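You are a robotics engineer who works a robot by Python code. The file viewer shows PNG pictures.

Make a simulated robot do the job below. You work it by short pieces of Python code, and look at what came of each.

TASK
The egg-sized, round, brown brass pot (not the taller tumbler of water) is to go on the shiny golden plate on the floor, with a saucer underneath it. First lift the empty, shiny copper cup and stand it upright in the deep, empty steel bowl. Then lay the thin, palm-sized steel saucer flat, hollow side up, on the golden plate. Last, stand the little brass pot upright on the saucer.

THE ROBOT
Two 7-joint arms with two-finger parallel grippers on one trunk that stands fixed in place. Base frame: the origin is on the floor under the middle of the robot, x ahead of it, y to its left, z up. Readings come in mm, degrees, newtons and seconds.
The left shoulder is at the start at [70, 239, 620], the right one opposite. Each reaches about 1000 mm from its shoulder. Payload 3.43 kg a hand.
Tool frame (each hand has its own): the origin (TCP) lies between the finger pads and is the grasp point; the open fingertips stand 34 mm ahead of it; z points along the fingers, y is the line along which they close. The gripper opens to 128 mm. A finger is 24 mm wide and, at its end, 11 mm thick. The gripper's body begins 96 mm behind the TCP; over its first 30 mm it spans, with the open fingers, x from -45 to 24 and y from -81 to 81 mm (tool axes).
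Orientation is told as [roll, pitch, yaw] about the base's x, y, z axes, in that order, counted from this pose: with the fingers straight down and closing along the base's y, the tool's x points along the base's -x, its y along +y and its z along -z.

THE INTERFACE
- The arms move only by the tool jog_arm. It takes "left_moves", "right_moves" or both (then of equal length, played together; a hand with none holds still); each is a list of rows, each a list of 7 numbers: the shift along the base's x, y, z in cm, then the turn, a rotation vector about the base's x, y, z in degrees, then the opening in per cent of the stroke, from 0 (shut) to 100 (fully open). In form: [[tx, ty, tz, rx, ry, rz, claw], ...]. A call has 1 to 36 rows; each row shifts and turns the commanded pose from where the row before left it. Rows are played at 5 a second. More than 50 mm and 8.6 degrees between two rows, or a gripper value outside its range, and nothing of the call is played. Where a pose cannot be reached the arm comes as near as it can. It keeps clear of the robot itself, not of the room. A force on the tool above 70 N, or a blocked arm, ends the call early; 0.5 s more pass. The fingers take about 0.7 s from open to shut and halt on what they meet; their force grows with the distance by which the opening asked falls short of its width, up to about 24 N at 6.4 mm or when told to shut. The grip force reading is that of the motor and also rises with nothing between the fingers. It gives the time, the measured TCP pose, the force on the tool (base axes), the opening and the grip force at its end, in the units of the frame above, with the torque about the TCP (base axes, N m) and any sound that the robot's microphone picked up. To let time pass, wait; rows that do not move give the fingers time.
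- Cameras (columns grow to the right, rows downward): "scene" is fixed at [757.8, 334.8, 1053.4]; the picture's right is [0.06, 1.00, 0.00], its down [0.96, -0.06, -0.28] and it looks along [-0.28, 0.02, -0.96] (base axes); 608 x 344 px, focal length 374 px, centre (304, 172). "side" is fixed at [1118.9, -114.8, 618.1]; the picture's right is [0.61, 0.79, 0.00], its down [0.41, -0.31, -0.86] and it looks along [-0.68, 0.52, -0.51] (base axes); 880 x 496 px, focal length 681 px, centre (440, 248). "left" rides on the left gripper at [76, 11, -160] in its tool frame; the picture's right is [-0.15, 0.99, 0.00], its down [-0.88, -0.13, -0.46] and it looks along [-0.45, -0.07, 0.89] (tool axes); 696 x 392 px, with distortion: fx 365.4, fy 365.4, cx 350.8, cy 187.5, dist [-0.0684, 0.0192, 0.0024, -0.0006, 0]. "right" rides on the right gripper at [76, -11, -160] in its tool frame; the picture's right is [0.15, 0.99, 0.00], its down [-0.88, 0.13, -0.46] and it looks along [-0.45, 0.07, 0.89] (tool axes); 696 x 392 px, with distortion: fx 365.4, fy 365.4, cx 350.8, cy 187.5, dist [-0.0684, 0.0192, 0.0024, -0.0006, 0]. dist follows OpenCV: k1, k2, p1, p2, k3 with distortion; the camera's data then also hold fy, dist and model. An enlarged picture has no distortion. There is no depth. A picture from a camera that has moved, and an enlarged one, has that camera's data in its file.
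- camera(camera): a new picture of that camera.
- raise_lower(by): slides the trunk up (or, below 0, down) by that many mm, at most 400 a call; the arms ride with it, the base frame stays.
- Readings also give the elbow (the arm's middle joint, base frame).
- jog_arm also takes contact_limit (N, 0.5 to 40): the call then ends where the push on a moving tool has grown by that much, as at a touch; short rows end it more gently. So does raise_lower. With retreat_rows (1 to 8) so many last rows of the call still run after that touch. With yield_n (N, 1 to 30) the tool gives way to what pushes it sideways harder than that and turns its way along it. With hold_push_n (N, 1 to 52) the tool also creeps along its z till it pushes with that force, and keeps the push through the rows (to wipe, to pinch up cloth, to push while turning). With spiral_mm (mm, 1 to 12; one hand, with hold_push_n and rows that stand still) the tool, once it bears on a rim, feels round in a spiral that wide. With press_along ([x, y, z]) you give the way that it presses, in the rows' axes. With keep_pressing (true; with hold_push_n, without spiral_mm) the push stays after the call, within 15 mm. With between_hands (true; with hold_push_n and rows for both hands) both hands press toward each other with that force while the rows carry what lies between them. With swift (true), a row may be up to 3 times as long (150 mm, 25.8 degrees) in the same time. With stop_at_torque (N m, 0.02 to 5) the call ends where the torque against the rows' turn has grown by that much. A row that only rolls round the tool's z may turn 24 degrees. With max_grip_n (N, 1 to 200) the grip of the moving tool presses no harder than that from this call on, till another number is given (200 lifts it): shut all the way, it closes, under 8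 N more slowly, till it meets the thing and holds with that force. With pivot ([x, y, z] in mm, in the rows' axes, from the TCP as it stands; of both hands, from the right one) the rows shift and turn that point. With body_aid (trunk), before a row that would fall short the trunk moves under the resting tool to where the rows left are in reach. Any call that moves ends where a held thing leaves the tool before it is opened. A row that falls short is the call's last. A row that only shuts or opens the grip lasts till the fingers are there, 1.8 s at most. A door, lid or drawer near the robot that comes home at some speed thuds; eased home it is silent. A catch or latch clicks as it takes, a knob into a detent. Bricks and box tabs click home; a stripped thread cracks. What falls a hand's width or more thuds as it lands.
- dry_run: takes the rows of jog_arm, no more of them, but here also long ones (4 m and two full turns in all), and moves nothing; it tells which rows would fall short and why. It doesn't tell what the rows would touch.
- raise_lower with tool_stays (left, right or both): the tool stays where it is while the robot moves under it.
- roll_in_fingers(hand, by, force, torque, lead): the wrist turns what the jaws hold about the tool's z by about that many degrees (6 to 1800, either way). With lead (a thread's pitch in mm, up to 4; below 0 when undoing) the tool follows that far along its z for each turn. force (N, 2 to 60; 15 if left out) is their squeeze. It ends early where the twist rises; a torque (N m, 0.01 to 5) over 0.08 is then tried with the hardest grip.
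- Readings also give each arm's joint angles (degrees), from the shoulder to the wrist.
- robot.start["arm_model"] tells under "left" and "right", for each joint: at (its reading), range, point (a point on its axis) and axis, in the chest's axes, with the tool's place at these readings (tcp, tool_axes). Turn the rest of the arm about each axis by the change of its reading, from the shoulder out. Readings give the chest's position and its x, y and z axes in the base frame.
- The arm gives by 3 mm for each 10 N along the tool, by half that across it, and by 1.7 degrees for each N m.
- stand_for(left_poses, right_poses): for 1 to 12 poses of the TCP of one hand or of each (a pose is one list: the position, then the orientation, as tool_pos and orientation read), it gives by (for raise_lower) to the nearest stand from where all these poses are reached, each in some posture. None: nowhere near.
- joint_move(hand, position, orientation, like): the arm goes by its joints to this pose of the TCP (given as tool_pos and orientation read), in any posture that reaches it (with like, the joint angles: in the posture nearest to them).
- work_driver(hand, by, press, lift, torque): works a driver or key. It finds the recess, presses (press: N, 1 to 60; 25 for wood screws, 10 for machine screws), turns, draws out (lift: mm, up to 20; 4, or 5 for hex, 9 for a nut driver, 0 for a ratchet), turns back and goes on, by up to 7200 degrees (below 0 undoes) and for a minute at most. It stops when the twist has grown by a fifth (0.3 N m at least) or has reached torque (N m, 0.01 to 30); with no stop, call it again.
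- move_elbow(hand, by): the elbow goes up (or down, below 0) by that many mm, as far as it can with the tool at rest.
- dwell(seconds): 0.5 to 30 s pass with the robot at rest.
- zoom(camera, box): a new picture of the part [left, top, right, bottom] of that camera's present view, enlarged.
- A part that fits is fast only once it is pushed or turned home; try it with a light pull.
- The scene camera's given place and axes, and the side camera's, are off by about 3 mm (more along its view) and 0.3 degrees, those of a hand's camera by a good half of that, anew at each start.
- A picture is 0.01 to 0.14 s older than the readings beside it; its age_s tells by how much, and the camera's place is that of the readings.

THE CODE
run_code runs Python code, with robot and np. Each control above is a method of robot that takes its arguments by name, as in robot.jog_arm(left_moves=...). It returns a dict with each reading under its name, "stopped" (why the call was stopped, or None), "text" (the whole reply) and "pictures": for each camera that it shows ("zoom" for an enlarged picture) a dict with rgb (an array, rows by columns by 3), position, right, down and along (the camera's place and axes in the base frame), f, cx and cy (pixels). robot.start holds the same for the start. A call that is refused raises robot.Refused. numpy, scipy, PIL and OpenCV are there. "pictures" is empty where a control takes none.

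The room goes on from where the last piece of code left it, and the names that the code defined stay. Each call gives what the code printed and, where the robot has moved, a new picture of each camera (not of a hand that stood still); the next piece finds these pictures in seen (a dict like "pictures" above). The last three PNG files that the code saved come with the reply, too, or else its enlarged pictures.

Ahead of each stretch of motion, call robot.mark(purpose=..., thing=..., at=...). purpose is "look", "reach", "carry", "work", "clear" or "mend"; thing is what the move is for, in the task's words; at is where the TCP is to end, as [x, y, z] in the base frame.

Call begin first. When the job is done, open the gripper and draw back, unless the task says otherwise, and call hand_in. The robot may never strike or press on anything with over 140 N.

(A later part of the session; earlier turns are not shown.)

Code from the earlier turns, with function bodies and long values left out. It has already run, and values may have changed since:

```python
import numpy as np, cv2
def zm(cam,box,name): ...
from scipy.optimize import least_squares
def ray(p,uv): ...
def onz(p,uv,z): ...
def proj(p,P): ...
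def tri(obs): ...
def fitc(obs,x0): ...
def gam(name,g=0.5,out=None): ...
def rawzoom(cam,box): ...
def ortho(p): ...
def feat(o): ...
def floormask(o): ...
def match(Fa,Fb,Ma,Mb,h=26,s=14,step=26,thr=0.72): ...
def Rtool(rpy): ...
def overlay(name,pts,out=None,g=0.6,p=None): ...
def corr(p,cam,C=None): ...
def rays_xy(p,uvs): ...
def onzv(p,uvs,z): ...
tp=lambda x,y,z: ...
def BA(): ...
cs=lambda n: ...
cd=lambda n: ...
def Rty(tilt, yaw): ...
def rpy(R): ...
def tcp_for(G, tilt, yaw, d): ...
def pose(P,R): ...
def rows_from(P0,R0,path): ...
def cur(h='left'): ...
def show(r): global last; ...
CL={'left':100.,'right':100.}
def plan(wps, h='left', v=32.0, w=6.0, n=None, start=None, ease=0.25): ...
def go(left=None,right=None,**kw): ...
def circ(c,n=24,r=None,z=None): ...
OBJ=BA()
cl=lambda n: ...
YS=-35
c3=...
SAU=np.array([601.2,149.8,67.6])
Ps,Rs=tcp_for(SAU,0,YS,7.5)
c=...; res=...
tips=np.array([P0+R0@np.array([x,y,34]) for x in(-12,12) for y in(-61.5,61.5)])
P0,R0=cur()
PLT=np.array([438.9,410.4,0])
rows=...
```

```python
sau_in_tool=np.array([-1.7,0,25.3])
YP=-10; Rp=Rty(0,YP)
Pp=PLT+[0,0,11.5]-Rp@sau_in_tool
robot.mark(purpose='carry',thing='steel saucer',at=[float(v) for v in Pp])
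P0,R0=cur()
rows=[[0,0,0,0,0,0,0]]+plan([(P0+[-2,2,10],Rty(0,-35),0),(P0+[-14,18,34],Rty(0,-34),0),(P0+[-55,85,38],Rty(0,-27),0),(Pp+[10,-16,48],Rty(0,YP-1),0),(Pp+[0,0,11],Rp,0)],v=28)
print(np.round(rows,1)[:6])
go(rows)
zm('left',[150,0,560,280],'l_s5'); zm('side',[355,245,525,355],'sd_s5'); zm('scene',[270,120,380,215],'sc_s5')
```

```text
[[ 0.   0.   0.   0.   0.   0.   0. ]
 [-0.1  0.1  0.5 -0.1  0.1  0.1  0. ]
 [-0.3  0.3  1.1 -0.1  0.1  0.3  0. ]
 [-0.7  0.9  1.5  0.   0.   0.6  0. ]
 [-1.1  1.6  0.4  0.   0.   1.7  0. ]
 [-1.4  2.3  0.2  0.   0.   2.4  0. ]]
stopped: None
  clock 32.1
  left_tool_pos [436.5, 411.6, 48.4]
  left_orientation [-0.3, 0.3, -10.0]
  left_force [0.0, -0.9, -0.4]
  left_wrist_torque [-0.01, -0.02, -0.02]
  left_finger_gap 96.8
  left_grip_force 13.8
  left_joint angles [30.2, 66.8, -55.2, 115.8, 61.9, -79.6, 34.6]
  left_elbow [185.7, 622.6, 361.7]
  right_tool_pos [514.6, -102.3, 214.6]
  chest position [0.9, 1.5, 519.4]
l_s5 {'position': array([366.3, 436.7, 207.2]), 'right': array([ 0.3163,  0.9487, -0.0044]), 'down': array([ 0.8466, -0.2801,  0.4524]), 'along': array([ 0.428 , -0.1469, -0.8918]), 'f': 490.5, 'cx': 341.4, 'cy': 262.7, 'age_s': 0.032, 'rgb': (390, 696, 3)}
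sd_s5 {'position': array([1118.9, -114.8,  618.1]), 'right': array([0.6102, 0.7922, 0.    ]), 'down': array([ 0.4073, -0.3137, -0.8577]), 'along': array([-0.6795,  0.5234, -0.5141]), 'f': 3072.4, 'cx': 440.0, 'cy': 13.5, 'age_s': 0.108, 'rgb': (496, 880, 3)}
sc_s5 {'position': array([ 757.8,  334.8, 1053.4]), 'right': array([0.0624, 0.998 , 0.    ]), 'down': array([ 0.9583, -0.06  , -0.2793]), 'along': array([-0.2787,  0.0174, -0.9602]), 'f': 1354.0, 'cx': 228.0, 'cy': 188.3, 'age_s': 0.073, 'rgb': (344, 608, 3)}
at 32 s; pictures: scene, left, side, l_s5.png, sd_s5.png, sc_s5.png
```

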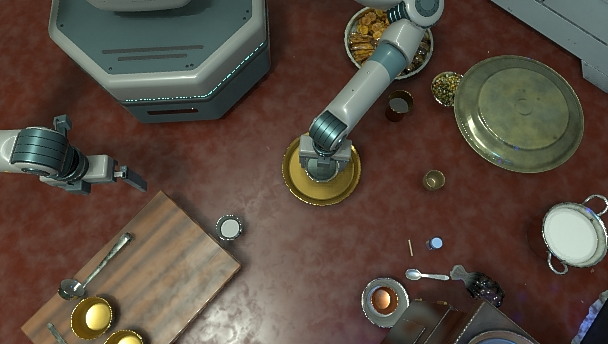

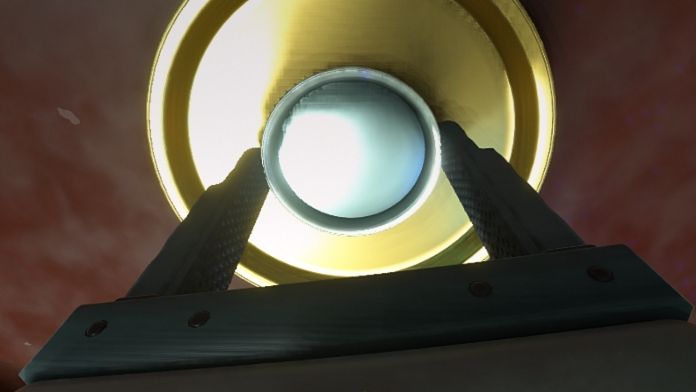

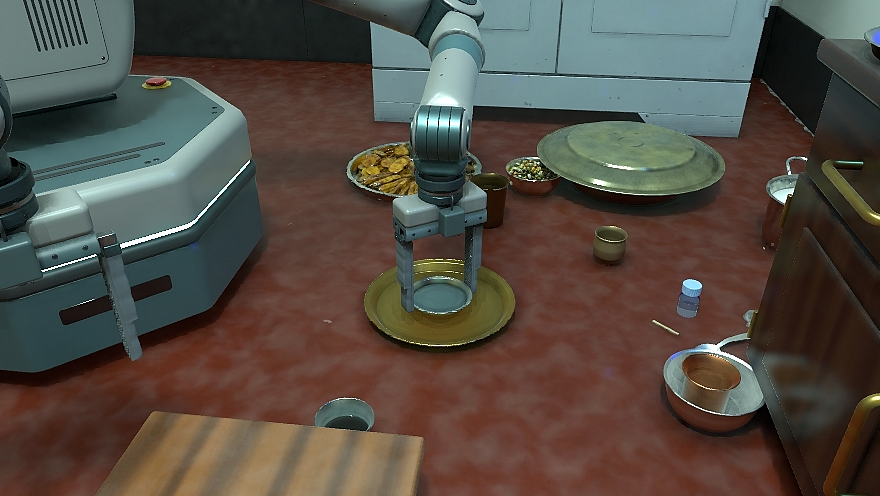

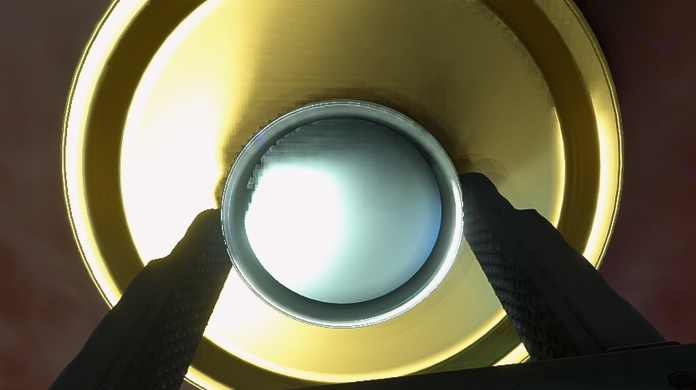

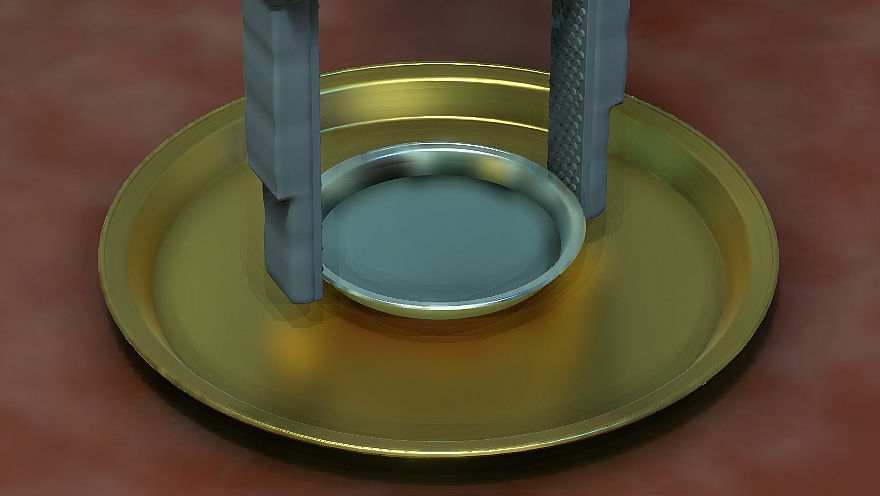

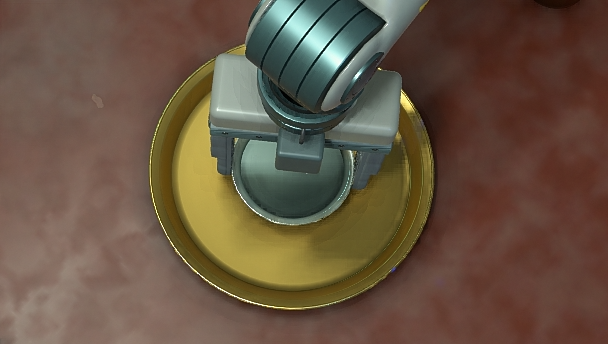

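```python
r=go([[0,0,-0.35,0,0,0,0]]*2+[[0,0,-0.15,0,0,0,0]]*6,contact_limit=2.5)
zm('side',[395,265,485,330],'sd_s6'); zm('left',[200,20,500,260],'l_s6')
```

```text
stopped: stopped in row 5 (left hand): the force on the tool changed by as much as was asked; the commanded pose now lies on the row's line, as far along as the tool got
  clock 33.6
  left_tool_pos [437.0, 410.4, 38.7]
  left_orientation [-0.2, 0.2, -10.1]
  left_force [-0.2, 0.4, 1.3]
  left_wrist_torque [0.07, -0.03, 0.0]
  left_finger_gap 96.8
  left_grip_force 13.5
  left_joint angles [29.7, 66.1, -55.5, 115.0, 61.1, -79.0, 34.5]
  left_elbow [184.7, 619.6, 358.0]
  right_tool_pos [514.5, -102.4, 214.5]
  chest position [0.8, 1.4, 519.4]
sd_s6 {'position': array([1118.9, -114.8,  618.1]), 'right': array([0.6102, 0.7922, 0.    ]), 'down': array([ 0.4073, -0.3137, -0.8577]), 'along': array([-0.6795,  0.5234, -0.5141]), 'f': 5199.4, 'cx': 440.0, 'cy': -129.7, 'age_s': 0.104, 'rgb': (496, 880, 3)}
l_s6 {'position': array([365.9, 435.6, 199.7]), 'right': array([ 0.3177,  0.9482, -0.0043]), 'down': array([ 0.8459, -0.2815,  0.453 ]), 'along': array([ 0.4283, -0.1475, -0.8915]), 'f': 579.1, 'cx': 348.9, 'cy': 273.2, 'age_s': 0.027, 'rgb': (390, 696, 3)}
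at 34 s; pictures: scene, left, side, sd_s6.png, l_s6.png
```

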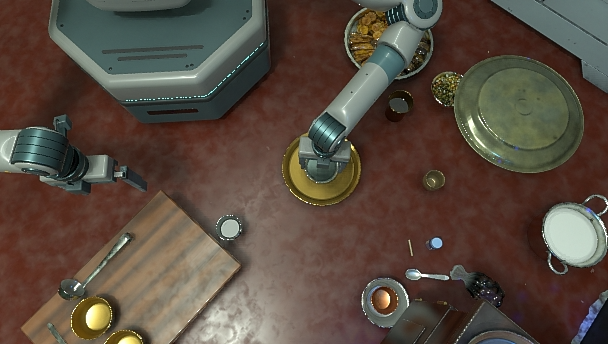

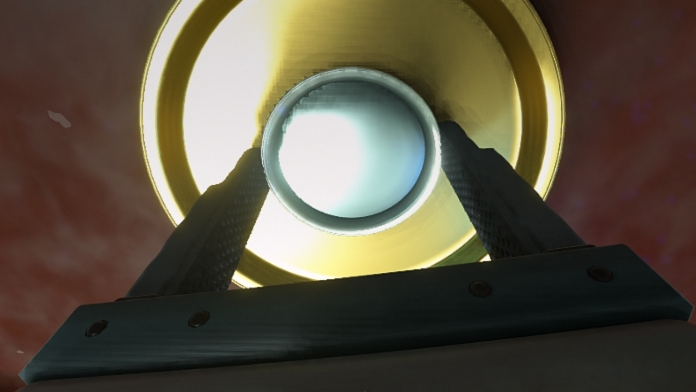

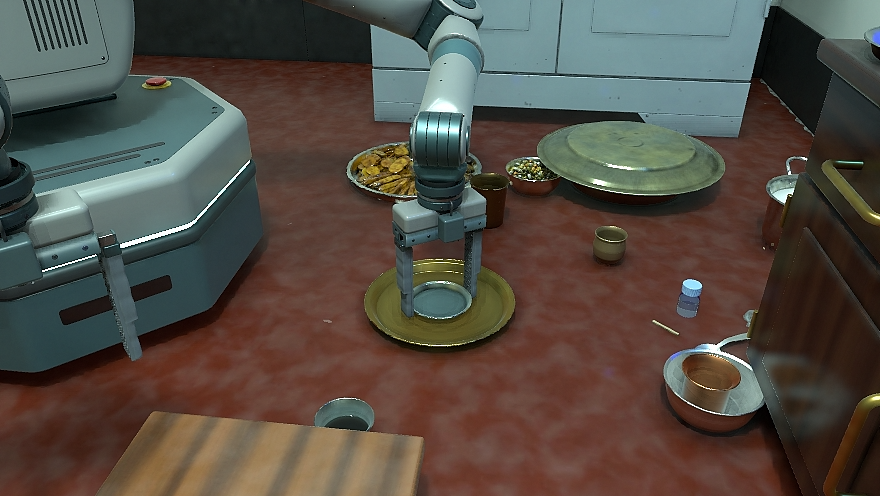

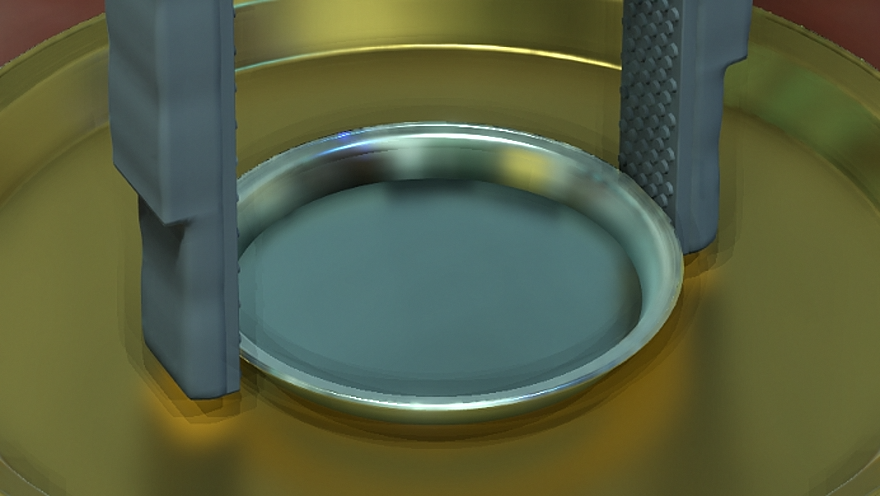

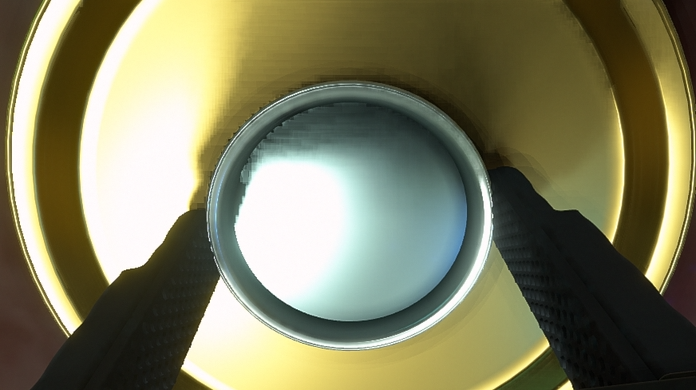

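```python
P0,R0=cur()
POT=np.array([505.8,722.9,0]); YT=5; Rt=Rty(0,YT); Pt=POT+[0,0,48.5]
CL['left']=86
rowsA=plan([(P0+[0,0,28],Rp,86),(P0+[10,45,62],Rty(0,-8),84),(Pt+[-10,-45,76],Rty(0,YT-1),74),(Pt+[0,0,56],Rt,72)],v=34)
d=robot.dry_run(left_moves=rowsA+[[0,0,-5.6,0,0,0,72]]); print(len(rowsA),d['text']); print(np.round(rowsA,1)[:5])
if 'every row is in reach' in d['text']:
    robot.mark(purpose='clear',thing='steel saucer',at=[float(v) for v in P0+[0,0,28]])
    r=go([[0,0,0,0,0,0,86],[0,0,0,0,0,0,86]]+plan([(P0+[0,0,28],Rp,86)],v=14))
    P1,R1=cur()
    robot.mark(purpose='reach',thing='brass pot',at=[float(v) for v in Pt])
    go(plan([(P0+[10,45,62],Rty(0,-8),84),(Pt+[-10,-45,76],Rty(0,YT-1),74),(Pt+[0,0,56],Rt,72)],v=34))
    zm('left',[230,0,480,220],'l_p1'); zm('side',[560,190,660,275],'sd_p1'); zm('side',[355,245,525,355],'sd_s7'); zm('scene',[270,120,380,215],'sc_s7')
    overlay('l_p1',circ(OBJ['pot']),p=cl('l_p1')); overlay('sd_p1',circ(OBJ['pot']),p=cd('sd_p1'))
```

```text
15 every row is in reach
[[ 0.   0.   0.7  0.  -0.1  0.  86. ]
 [ 0.   0.   1.5  0.1 -0.1  0.1 86. ]
 [ 0.1  0.6  1.8  0.  -0.1  0.6 85.4]
 [ 0.6  2.9  1.8  0.   0.   1.  84.4]
 [ 0.6  2.8  0.7  0.   0.   1.4 83.1]]
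stopped: None
  clock 35.4
  left_tool_pos [437.8, 411.2, 68.1]
  left_orientation [-0.1, -0.1, -10.1]
  left_force [0.2, -0.3, 0.3]
  left_wrist_torque [0.0, -0.01, -0.03]
  left_finger_gap 110.0
  left_grip_force 0.0
  left_joint angles [31.0, 67.8, -54.1, 118.0, 63.1, -81.0, 35.4]
  left_elbow [182.0, 625.6, 371.8]
  right_tool_pos [514.6, -102.4, 214.6]
  chest position [0.8, 1.5, 519.4]
stopped: None
  clock 38.6
  left_tool_pos [507.1, 721.7, 105.3]
  left_orientation [-0.1, -0.2, 4.9]
  left_force [0.7, 0.1, -0.2]
  left_wrist_torque [-0.02, -0.01, -0.01]
  left_finger_gap 92.8
  left_grip_force 0.1
  left_joint angles [37.8, 72.1, -45.4, 68.2, 79.0, -78.9, -3.8]
  left_elbow [180.1, 639.9, 413.8]
  right_tool_pos [514.6, -102.3, 214.6]
  chest position [0.9, 1.8, 519.4]
l_p1 {'position': array([429.6, 728. , 263. ]), 'right': array([ 6.000e-02,  9.982e-01, -1.000e-04]), 'down': array([ 0.8875, -0.0532,  0.4576]), 'along': array([ 0.4568, -0.0276, -0.8891]), 'f': 630.1, 'cx': 340.2, 'cy': 333.1, 'age_s': 0.043, 'rgb': (390, 696, 3)}
sd_p1 {'position': array([1118.9, -114.8,  618.1]), 'right': array([0.6102, 0.7922, 0.    ]), 'down': array([ 0.4073, -0.3137, -0.8577]), 'along': array([-0.6795,  0.5234, -0.5141]), 'f': 3976.0, 'cx': -552.0, 'cy': 338.4, 'age_s': 0.086, 'rgb': (496, 880, 3)}
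sd_s7 {'position': array([1118.9, -114.8,  618.1]), 'right': array([0.6102, 0.7922, 0.    ]), 'down': array([ 0.4073, -0.3137, -0.8577]), 'along': array([-0.6795,  0.5234, -0.5141]), 'f': 3072.4, 'cx': 440.0, 'cy': 13.5, 'age_s': 0.086, 'rgb': (496, 880, 3)}
sc_s7 {'position': array([ 757.8,  334.8, 1053.4]), 'right': array([0.0624, 0.998 , 0.    ]), 'down': array([ 0.9583, -0.06  , -0.2793]), 'along': array([-0.2787,  0.0174, -0.9602]), 'f': 1354.0, 'cx': 228.0, 'cy': 188.3, 'age_s': 0.117, 'rgb': (344, 608, 3)}
at 39 s; pictures: scene, left, side, sc_s7.png, l_p1_o.png, sd_p1_o.png
```

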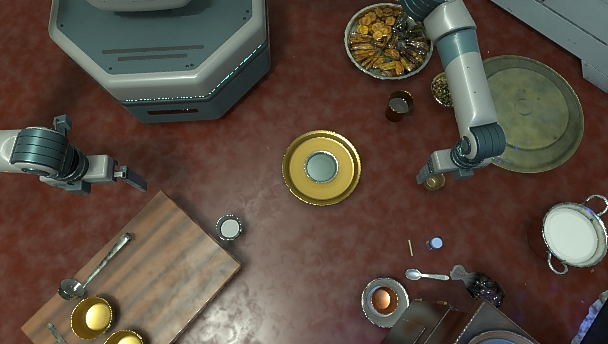

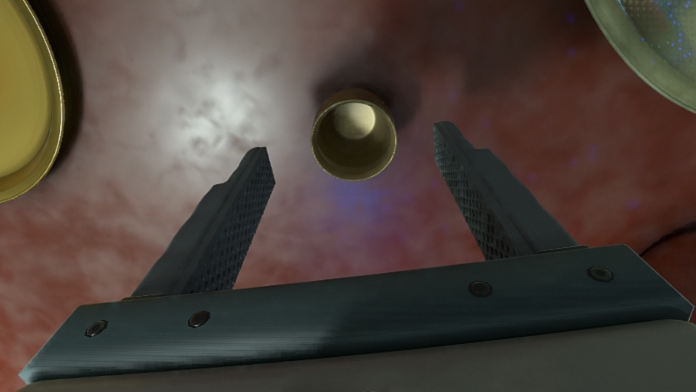

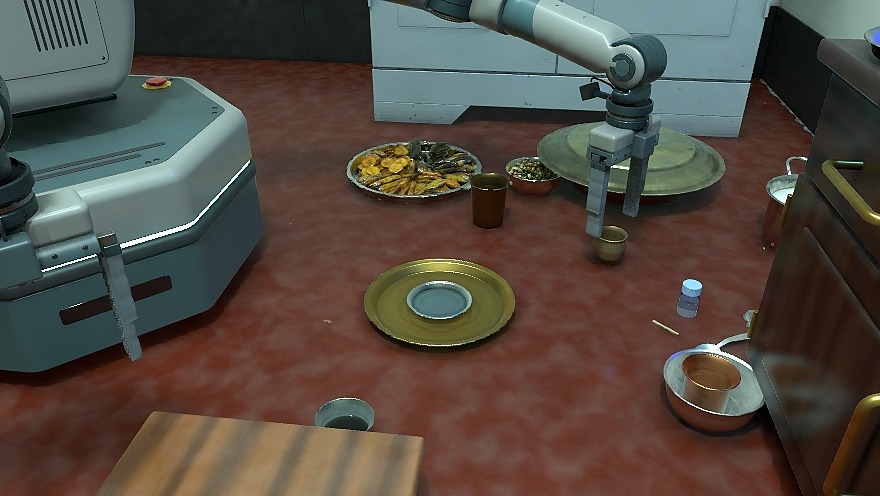

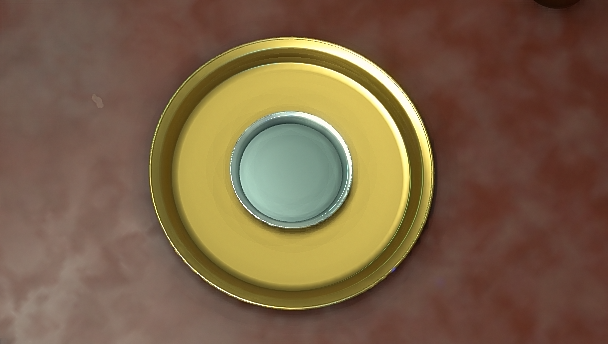

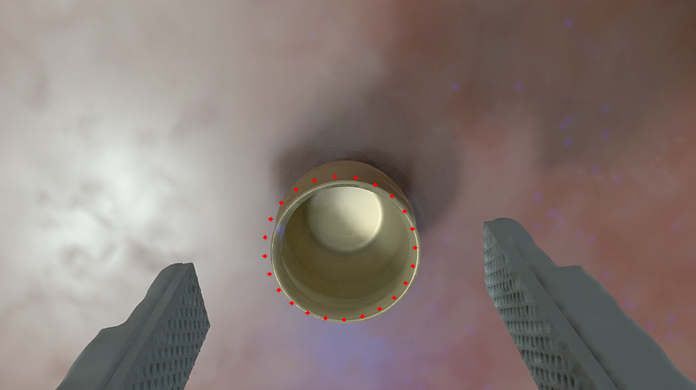

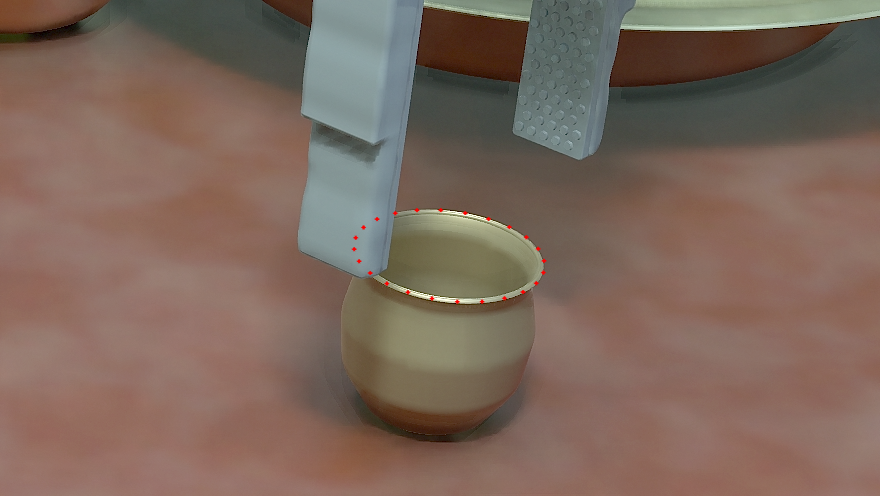

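```python
c,res=fitc([(cl('l_p1'),[(271,251),(345,180),(420,250),(346,321)]),(cd('sd_p1'),[(432,209),(544,266),(465,304),(385,286)])],[505,723,51,27]); print(c,res)
sc,res=fitc([(cs('sc_s7'),[(230,170),(292,111),(353,170),(292,229)]),(cd('sd_s6'),[(440,122),(684,270),(440,411),(240,352),(240,180)])],[439,410,12,50]); print('saucer',sc,res)
Pt=np.array([505.9,724.3,48.5])
r=go(plan([(Pt,Rt,66)],v=8,ease=0.15),contact_limit=3)
zm('left',[230,20,480,240],'l_p2'); zm('side',[560,190,660,275],'sd_p2')
```

```text
[505.8 724.1  50.1  27. ] [-1.3 -1.2  0.5  0.4  1.2 -1.2  0.2  1.4]
saucer [437.7 410.9  13.9  49.8] [-0.4 -0.2  0.1  0.2  0.4 -0.5  0.4 -0.   0.1]
stopped: None
  clock 41.5
  left_tool_pos [504.8, 724.3, 45.4]
  left_orientation [0.3, 0.1, 5.0]
  left_force [0.3, 0.2, 0.4]
  left_wrist_torque [0.02, -0.01, -0.02]
  left_finger_gap 84.9
  left_grip_force 0.0
  left_joint angles [36.7, 68.3, -48.6, 62.1, 78.5, -73.3, -6.3]
  left_elbow [195.0, 628.1, 385.0]
  right_tool_pos [514.6, -102.3, 214.6]
  chest position [2.4, 1.1, 518.0]
l_p2 {'position': array([428.2, 729.6, 204.8]), 'right': array([0.0599, 0.9982, 0.0043]), 'down': array([ 0.8895, -0.0553,  0.4535]), 'along': array([ 0.4529, -0.0234, -0.8913]), 'f': 632.8, 'cx': 340.1, 'cy': 297.9, 'age_s': 0.017, 'rgb': (390, 696, 3)}
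sd_p2 {'position': array([1118.9, -114.8,  618.1]), 'right': array([0.6102, 0.7922, 0.    ]), 'down': array([ 0.4073, -0.3137, -0.8577]), 'along': array([-0.6795,  0.5234, -0.5141]), 'f': 3976.0, 'cx': -552.0, 'cy': 338.4, 'age_s': 0.06, 'rgb': (496, 880, 3)}
at 41 s; pictures: scene, left, side, l_p2.png, sd_p2.png
```

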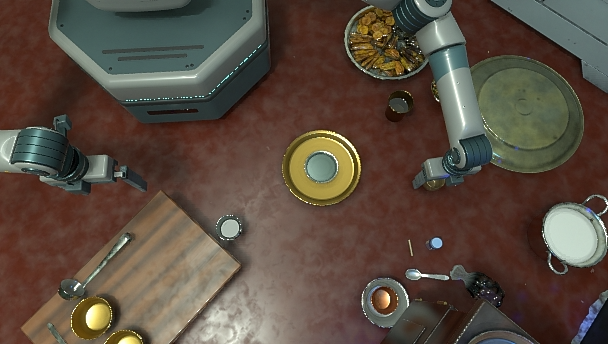

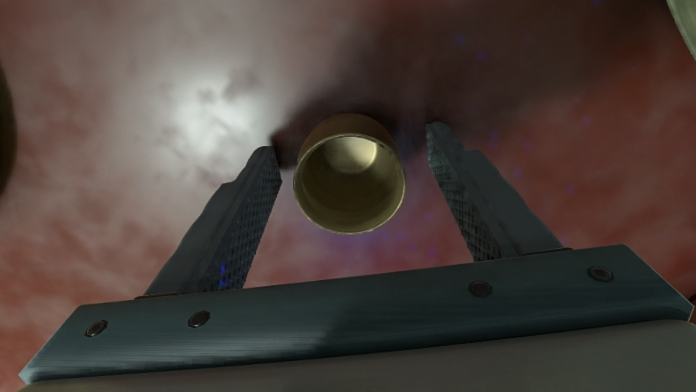

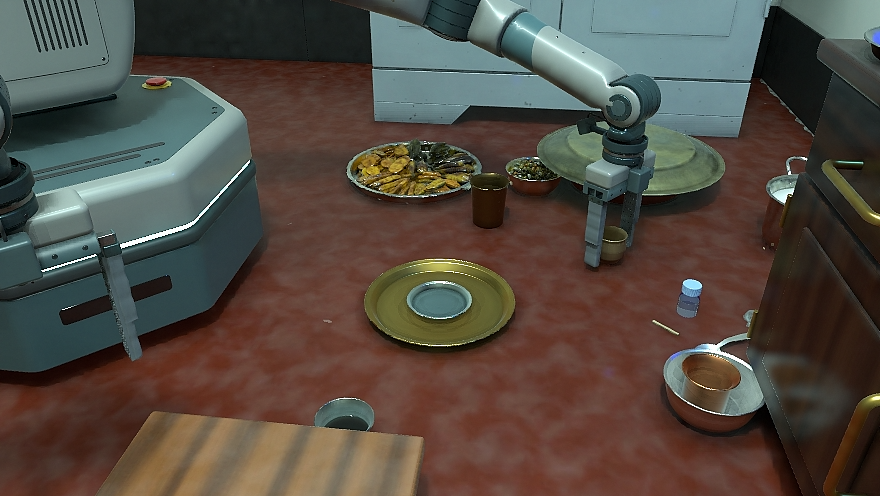

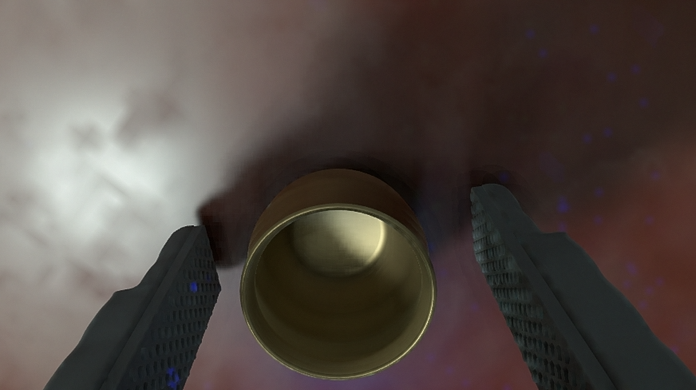

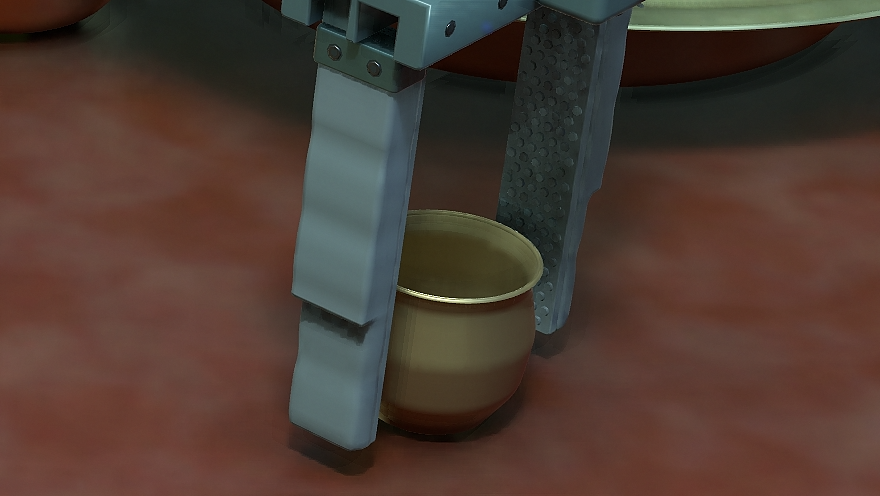

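```python
go([[0,0,0,0,0,0,0]],max_grip_n=12)
P0,R0=cur()
zm('left',[230,20,480,240],'l_p3'); zm('side',[560,190,660,275],'sd_p3')
```

```text
stopped: None
  clock 43.1
  left_tool_pos [503.8, 723.7, 45.6]
  left_orientation [-0.1, 0.5, 5.0]
  left_force [-0.4, -0.5, 2.2]
  left_wrist_torque [0.03, -0.03, 0.01]
  left_finger_gap 52.8
  left_grip_force 11.7
  left_joint angles [36.8, 68.1, -48.6, 61.6, 78.7, -73.7, -6.7]
  left_elbow [196.5, 625.7, 385.0]
  right_tool_pos [514.6, -102.4, 214.7]
  chest position [2.4, 1.0, 518.0]
l_p3 {'position': array([428.5, 730. , 205.5]), 'right': array([ 0.0607,  0.9982, -0.0012]), 'down': array([ 0.8915, -0.0536,  0.4499]), 'along': array([ 0.4489, -0.0283, -0.8932]), 'f': 632.8, 'cx': 340.1, 'cy': 297.9, 'age_s': 0.032, 'rgb': (390, 696, 3)}
sd_p3 {'position': array([1118.9, -114.8,  618.1]), 'right': array([0.6102, 0.7922, 0.    ]), 'down': array([ 0.4073, -0.3137, -0.8577]), 'along': array([-0.6795,  0.5234, -0.5141]), 'f': 3976.0, 'cx': -552.0, 'cy': 338.4, 'age_s': 0.109, 'rgb': (496, 880, 3)}
at 43 s; pictures: scene, left, side, l_p3.png, sd_p3.png
```

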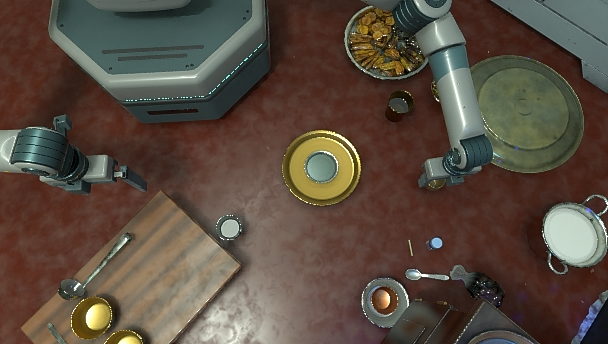

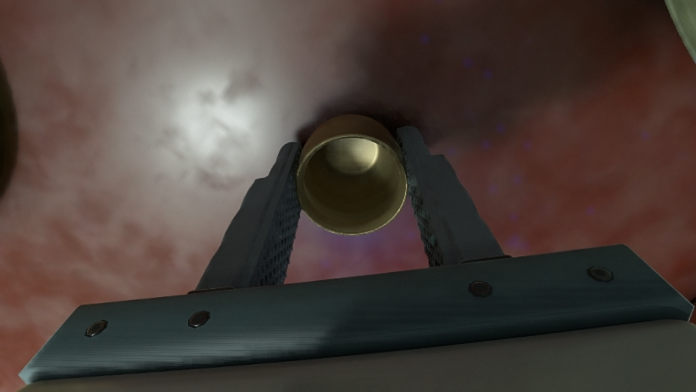

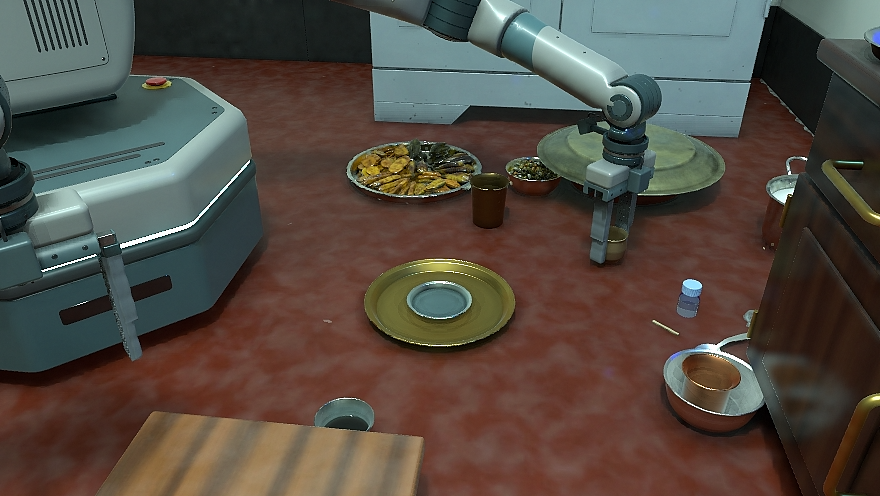

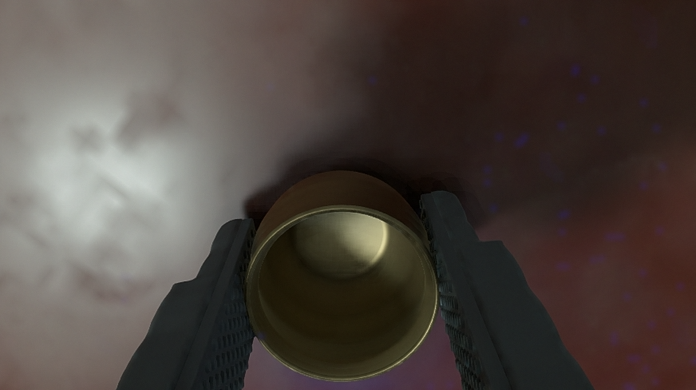

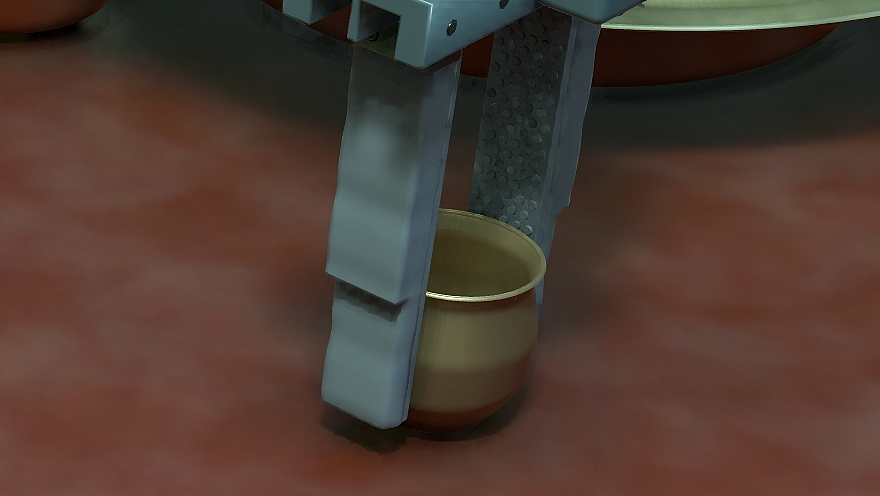

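```python
P0,R0=cur()
Rf=Rty(0,3); Pf=np.array([436.8,410.8,49.5])
rows=plan([(P0+[0,-2,26],Rt,0),(P0+[-10,-48,52],Rt,0),(Pf+[6,28,44],Rf,0),(Pf+[0,0,11],Rf,0)],v=32)
d=robot.dry_run(left_moves=rows); print(len(rows),d['text'])
if 'every row is in reach' in d['text']:
    robot.mark(purpose='carry',thing='brass pot',at=[float(v) for v in Pf])
    go(rows)
    zm('left',[200,0,500,260],'l_p4'); zm('side',[385,240,495,335],'sd_p4')
```

```text
16 every row is in reach
stopped: None
  clock 46.9
  left_tool_pos [437.3, 413.1, 62.8]
  left_orientation [0.3, -0.3, 3.1]
  left_force [0.0, 0.3, -0.4]
  left_wrist_torque [0.03, 0.02, -0.04]
  left_finger_gap 52.9
  left_grip_force 12.4
  left_joint angles [29.7, 67.2, -53.0, 117.3, 61.8, -81.3, 48.2]
  left_elbow [182.1, 625.6, 365.7]
  right_tool_pos [514.6, -102.4, 214.6]
  chest position [2.2, 0.7, 521.2]
l_p4 {'position': array([361.3, 418.5, 221.5]), 'right': array([0.0906, 0.9959, 0.0066]), 'down': array([ 0.8842, -0.0834,  0.4597]), 'along': array([ 0.4583, -0.0357, -0.8881]), 'f': 532.9, 'cx': 348.9, 'cy': 282.5, 'age_s': 0.035, 'rgb': (390, 696, 3)}
sd_p4 {'position': array([1118.9, -114.8,  618.1]), 'right': array([0.6102, 0.7922, 0.    ]), 'down': array([ 0.4073, -0.3137, -0.8577]), 'along': array([-0.6795,  0.5234, -0.5141]), 'f': 3557.5, 'cx': 440.0, 'cy': 41.8, 'age_s': 0.112, 'rgb': (496, 880, 3)}
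at 47 s; pictures: scene, left, side, l_p4.png, sd_p4.png
```

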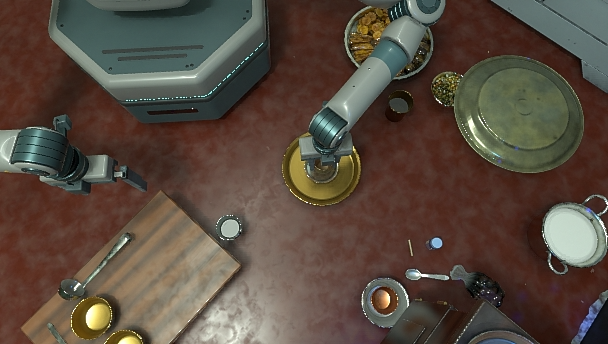

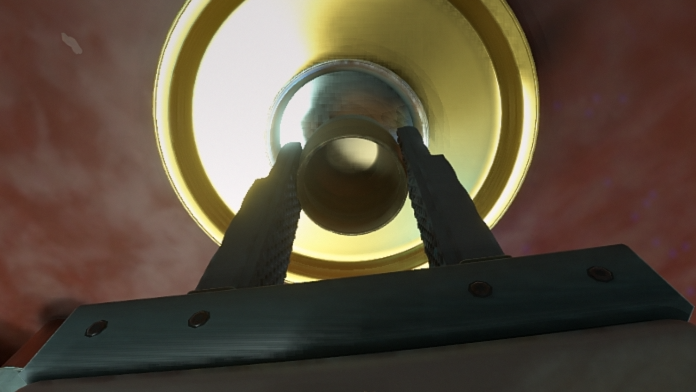

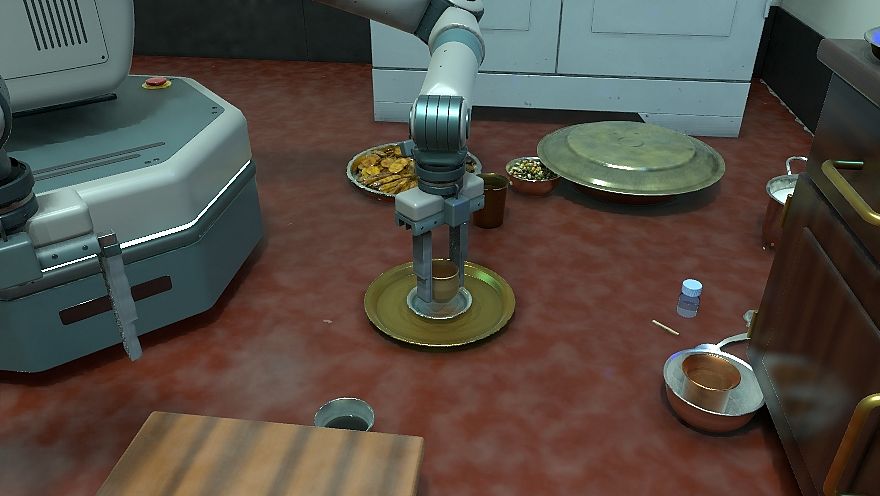

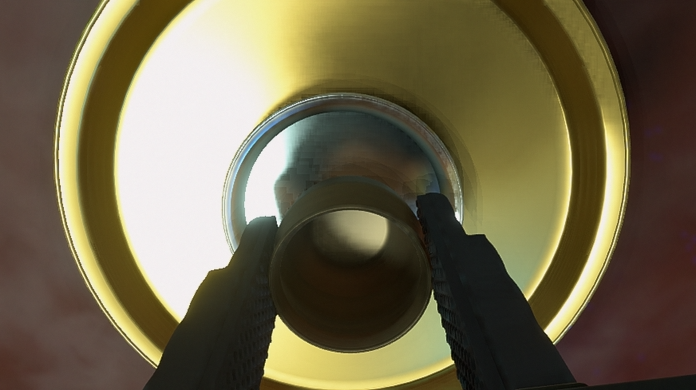

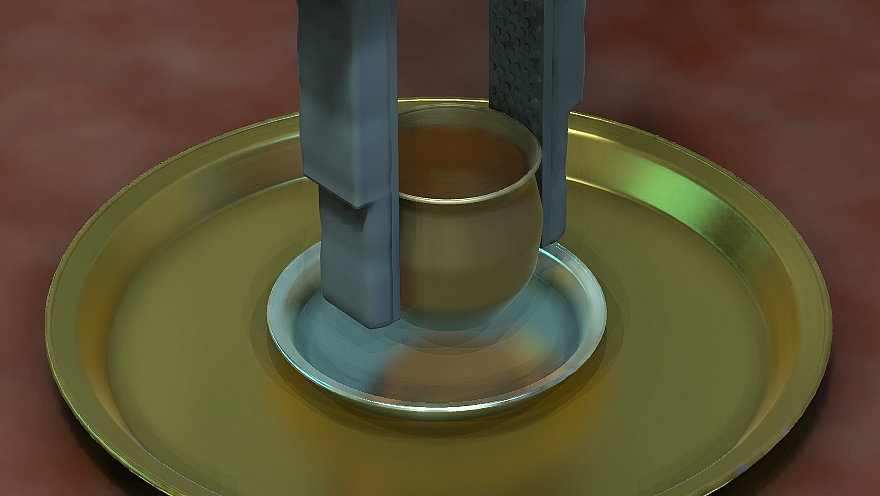

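```python
r=go([[-0.06,-0.12,-0.4,0,0,0,0]]*2+[[0,0,-0.15,0,0,0,0]]*8,contact_limit=2.5)
zm('side',[385,240,495,335],'sd_p5')
```

```text
stopped: stopped in row 5 (left hand): the force on the tool changed by as much as was asked; the commanded pose now lies on the row's line, as far along as the tool got
  clock 48.4
  left_tool_pos [436.5, 409.3, 53.3]
  left_orientation [0.4, -0.5, 3.2]
  left_force [0.4, -0.3, 0.4]
  left_wrist_torque [-0.01, -0.02, 0.0]
  left_finger_gap 52.9
  left_grip_force 11.7
  left_joint angles [28.9, 66.5, -53.4, 117.1, 60.6, -80.8, 48.6]
  left_elbow [180.8, 622.9, 359.2]
  right_tool_pos [514.5, -102.3, 214.4]
  chest position [2.1, 0.7, 521.1]
sd_p5 {'position': array([1118.9, -114.8,  618.1]), 'right': array([0.6102, 0.7922, 0.    ]), 'down': array([ 0.4073, -0.3137, -0.8577]), 'along': array([-0.6795,  0.5234, -0.5141]), 'f': 3557.5, 'cx': 440.0, 'cy': 41.8, 'age_s': 0.081, 'rgb': (496, 880, 3)}
at 48 s; pictures: scene, left, side, sd_p5.png
```

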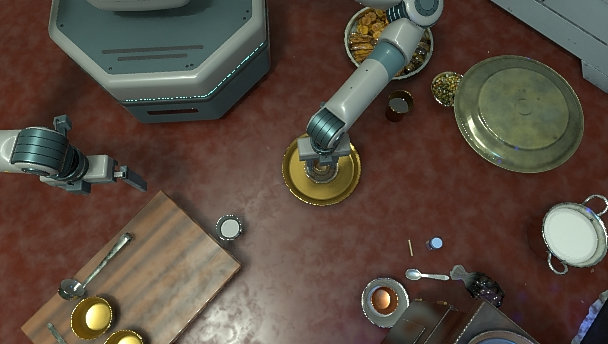

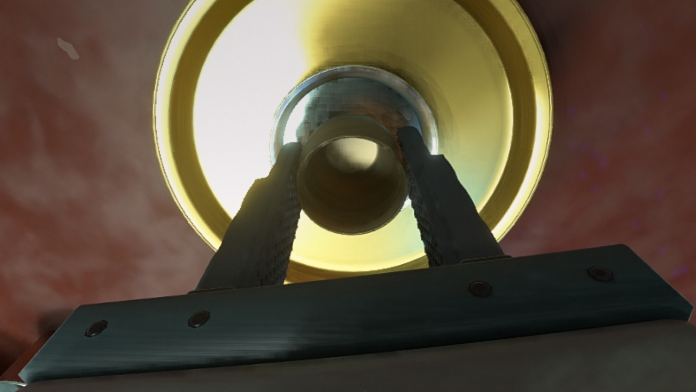

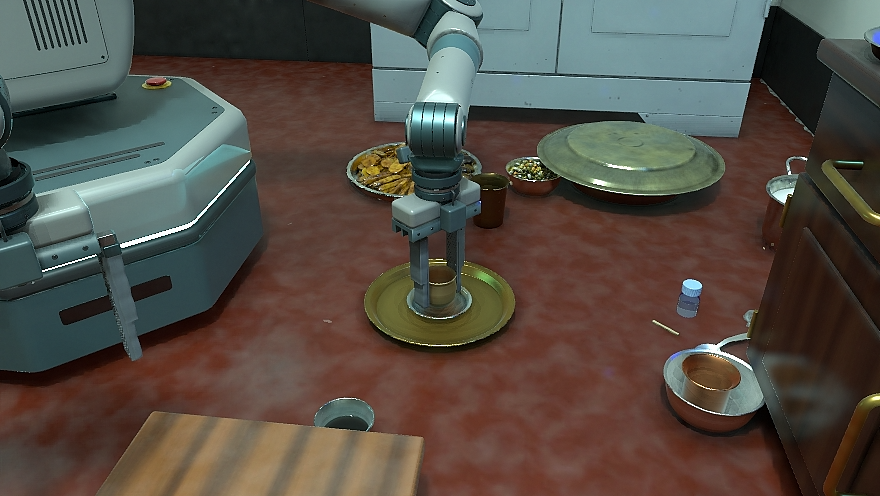

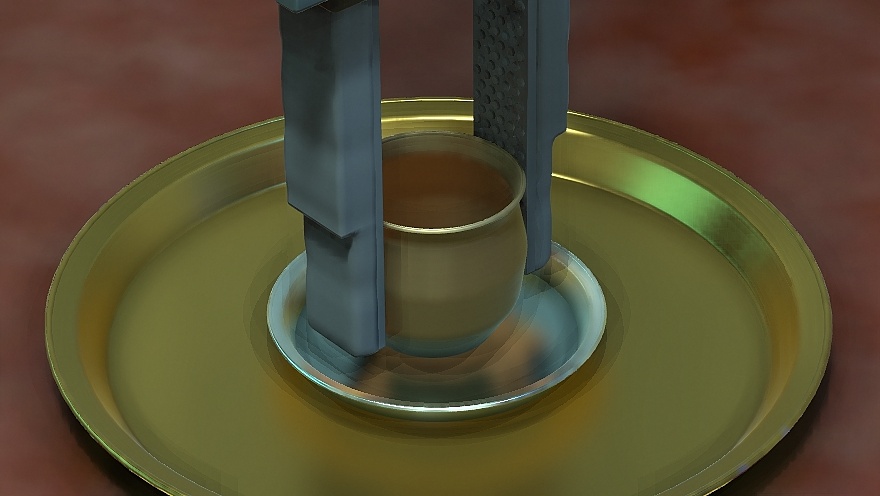

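```python
zm('left',[250,40,460,250],'l_p5'); gam('l_p5',0.5); zm('scene',[295,135,350,195],'sc_p5'); gam('sc_p5',0.6)
zm('side',[400,255,480,325],'sd_p6'); gam('sd_p6',0.7)
# same side camera, before/after heights of the pot's rim
for nm,pts,xy in (('sd_p1',[(432,209),(544,266),(465,304),(385,286)],None),('sd_p5',[(432,132),(526,185),(435,233),(386,226)],None)):
    print(nm,[np.round(onz(cd(nm),p,z),1) for p in pts[:1] for z in (51,55,59)])
def fit_z(p,pts,r,yc):
    def f(x):
        P=onzv(p,pts,x[1]); return np.hypot(P[:,0]-x[0],P[:,1]-yc)-r
    s=least_squares(f,[438,55]); return np.round(s.x,1),np.round(s.fun,1)
print(fit_z(cd('sd_p5'),[(432,132),(526,185),(435,233),(386,226)],26.9,409.5))
```

```text
l_p5 {'position': array([358.4, 415.7, 212.4]), 'right': array([0.0922, 0.9957, 0.0079]), 'down': array([ 0.8832, -0.0855,  0.4613]), 'along': array([ 0.4599, -0.0356, -0.8872]), 'f': 666.9, 'cx': 339.8, 'cy': 274.6, 'age_s': 0.037, 'rgb': (390, 696, 3)}
sc_p5 {'position': array([ 757.8,  334.8, 1053.4]), 'right': array([0.0624, 0.998 , 0.    ]), 'down': array([ 0.9583, -0.06  , -0.2793]), 'along': array([-0.2787,  0.0174, -0.9602]), 'f': 2143.8, 'cx': 197.9, 'cy': 212.1, 'age_s': 0.112, 'rgb': (344, 608, 3)}
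sd_p6 {'position': array([1118.9, -114.8,  618.1]), 'right': array([0.6102, 0.7922, 0.    ]), 'down': array([ 0.4073, -0.3137, -0.8577]), 'along': array([-0.6795,  0.5234, -0.5141]), 'f': 4828.0, 'cx': 440.0, 'cy': -49.6, 'age_s': 0.081, 'rgb': (496, 880, 3)}
sd_p1 [array([484.6, 740.1,  51. ]), array([489. , 734.1,  55. ]), array([493.5, 728.1,  59. ])]
sd_p5 [array([406.1, 432.7,  51. ]), array([411.1, 428.8,  55. ]), array([416.1, 424.9,  59. ])]
(array([436.5,  58.5]), array([-0.5, -0.1, -0.3, -0.3]))
at 48 s; pictures: sc_p5_g.png, sd_p6.png, sd_p6_g.png
```

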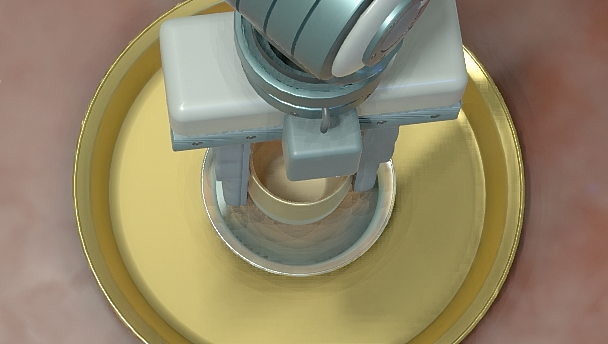

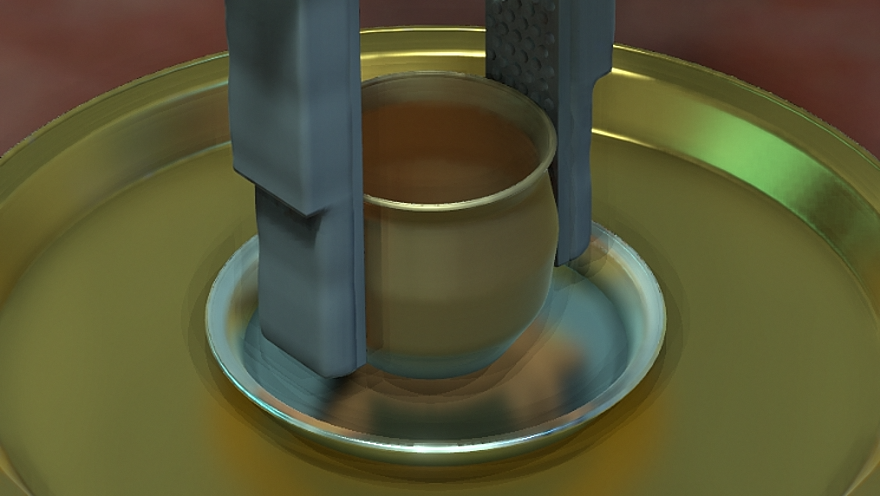

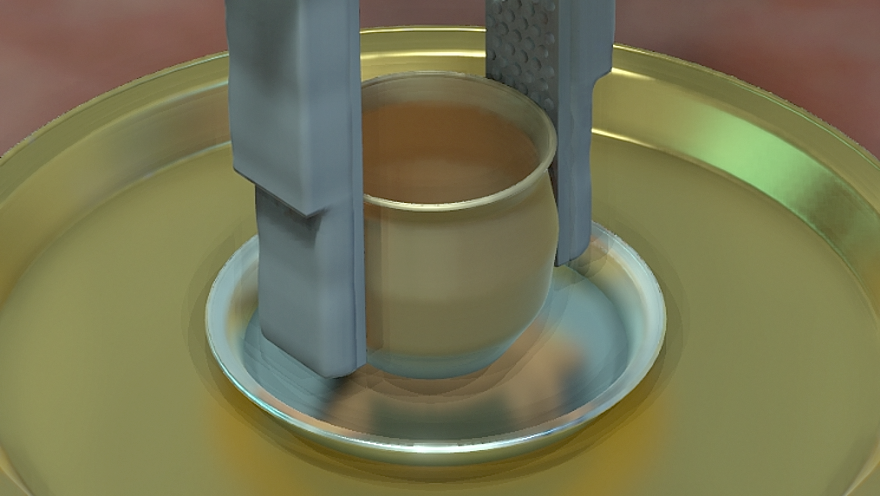

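```python
r=robot.dwell(seconds=0.8); print(r['text'])
```

```text
clock: 49.2
left_tool_pos: [436.3, 409.3, 53.3]
left_orientation: [0.4, -0.5, 3.2]
left_force: [0.9, 0.3, 0.9]
left_mean force: [0.17, -0.32, 0.89]
left_wrist_torque: [0.01, 0.0, -0.02]
left_finger_gap: 52.9
left_grip_force: 11.7
left_joint angles: [28.9, 66.5, -53.4, 117.1, 60.7, -80.8, 48.6]
left_elbow: [180.8, 622.9, 359.2]
right_tool_pos: [514.6, -102.3, 214.6]
right_orientation: [-0.1, 0.1, -0.1]
right_force: [-0.2, 0.6, 0.2]
right_mean force: [0.1, 0.02, -0.13]
right_wrist_torque: [0.01, -0.02, -0.01]
right_finger_gap: 127.9
right_grip_force: 0.0
right_joint angles: [70.3, 30.1, -76.0, 115.9, 76.1, -100.7, 82.3]
right_elbow: [436.4, -424.9, 398.3]
trunk travel left (down, up): [-2.0, 938.0]
chest position: [2.1, 0.7, 521.2]
chest axes: [[1.0, 0.0, -0.0033], [0.0, 1.0, -0.0011], [0.0033, 0.0011, 1.0]]
at 49 s; pictures: scene, side
```

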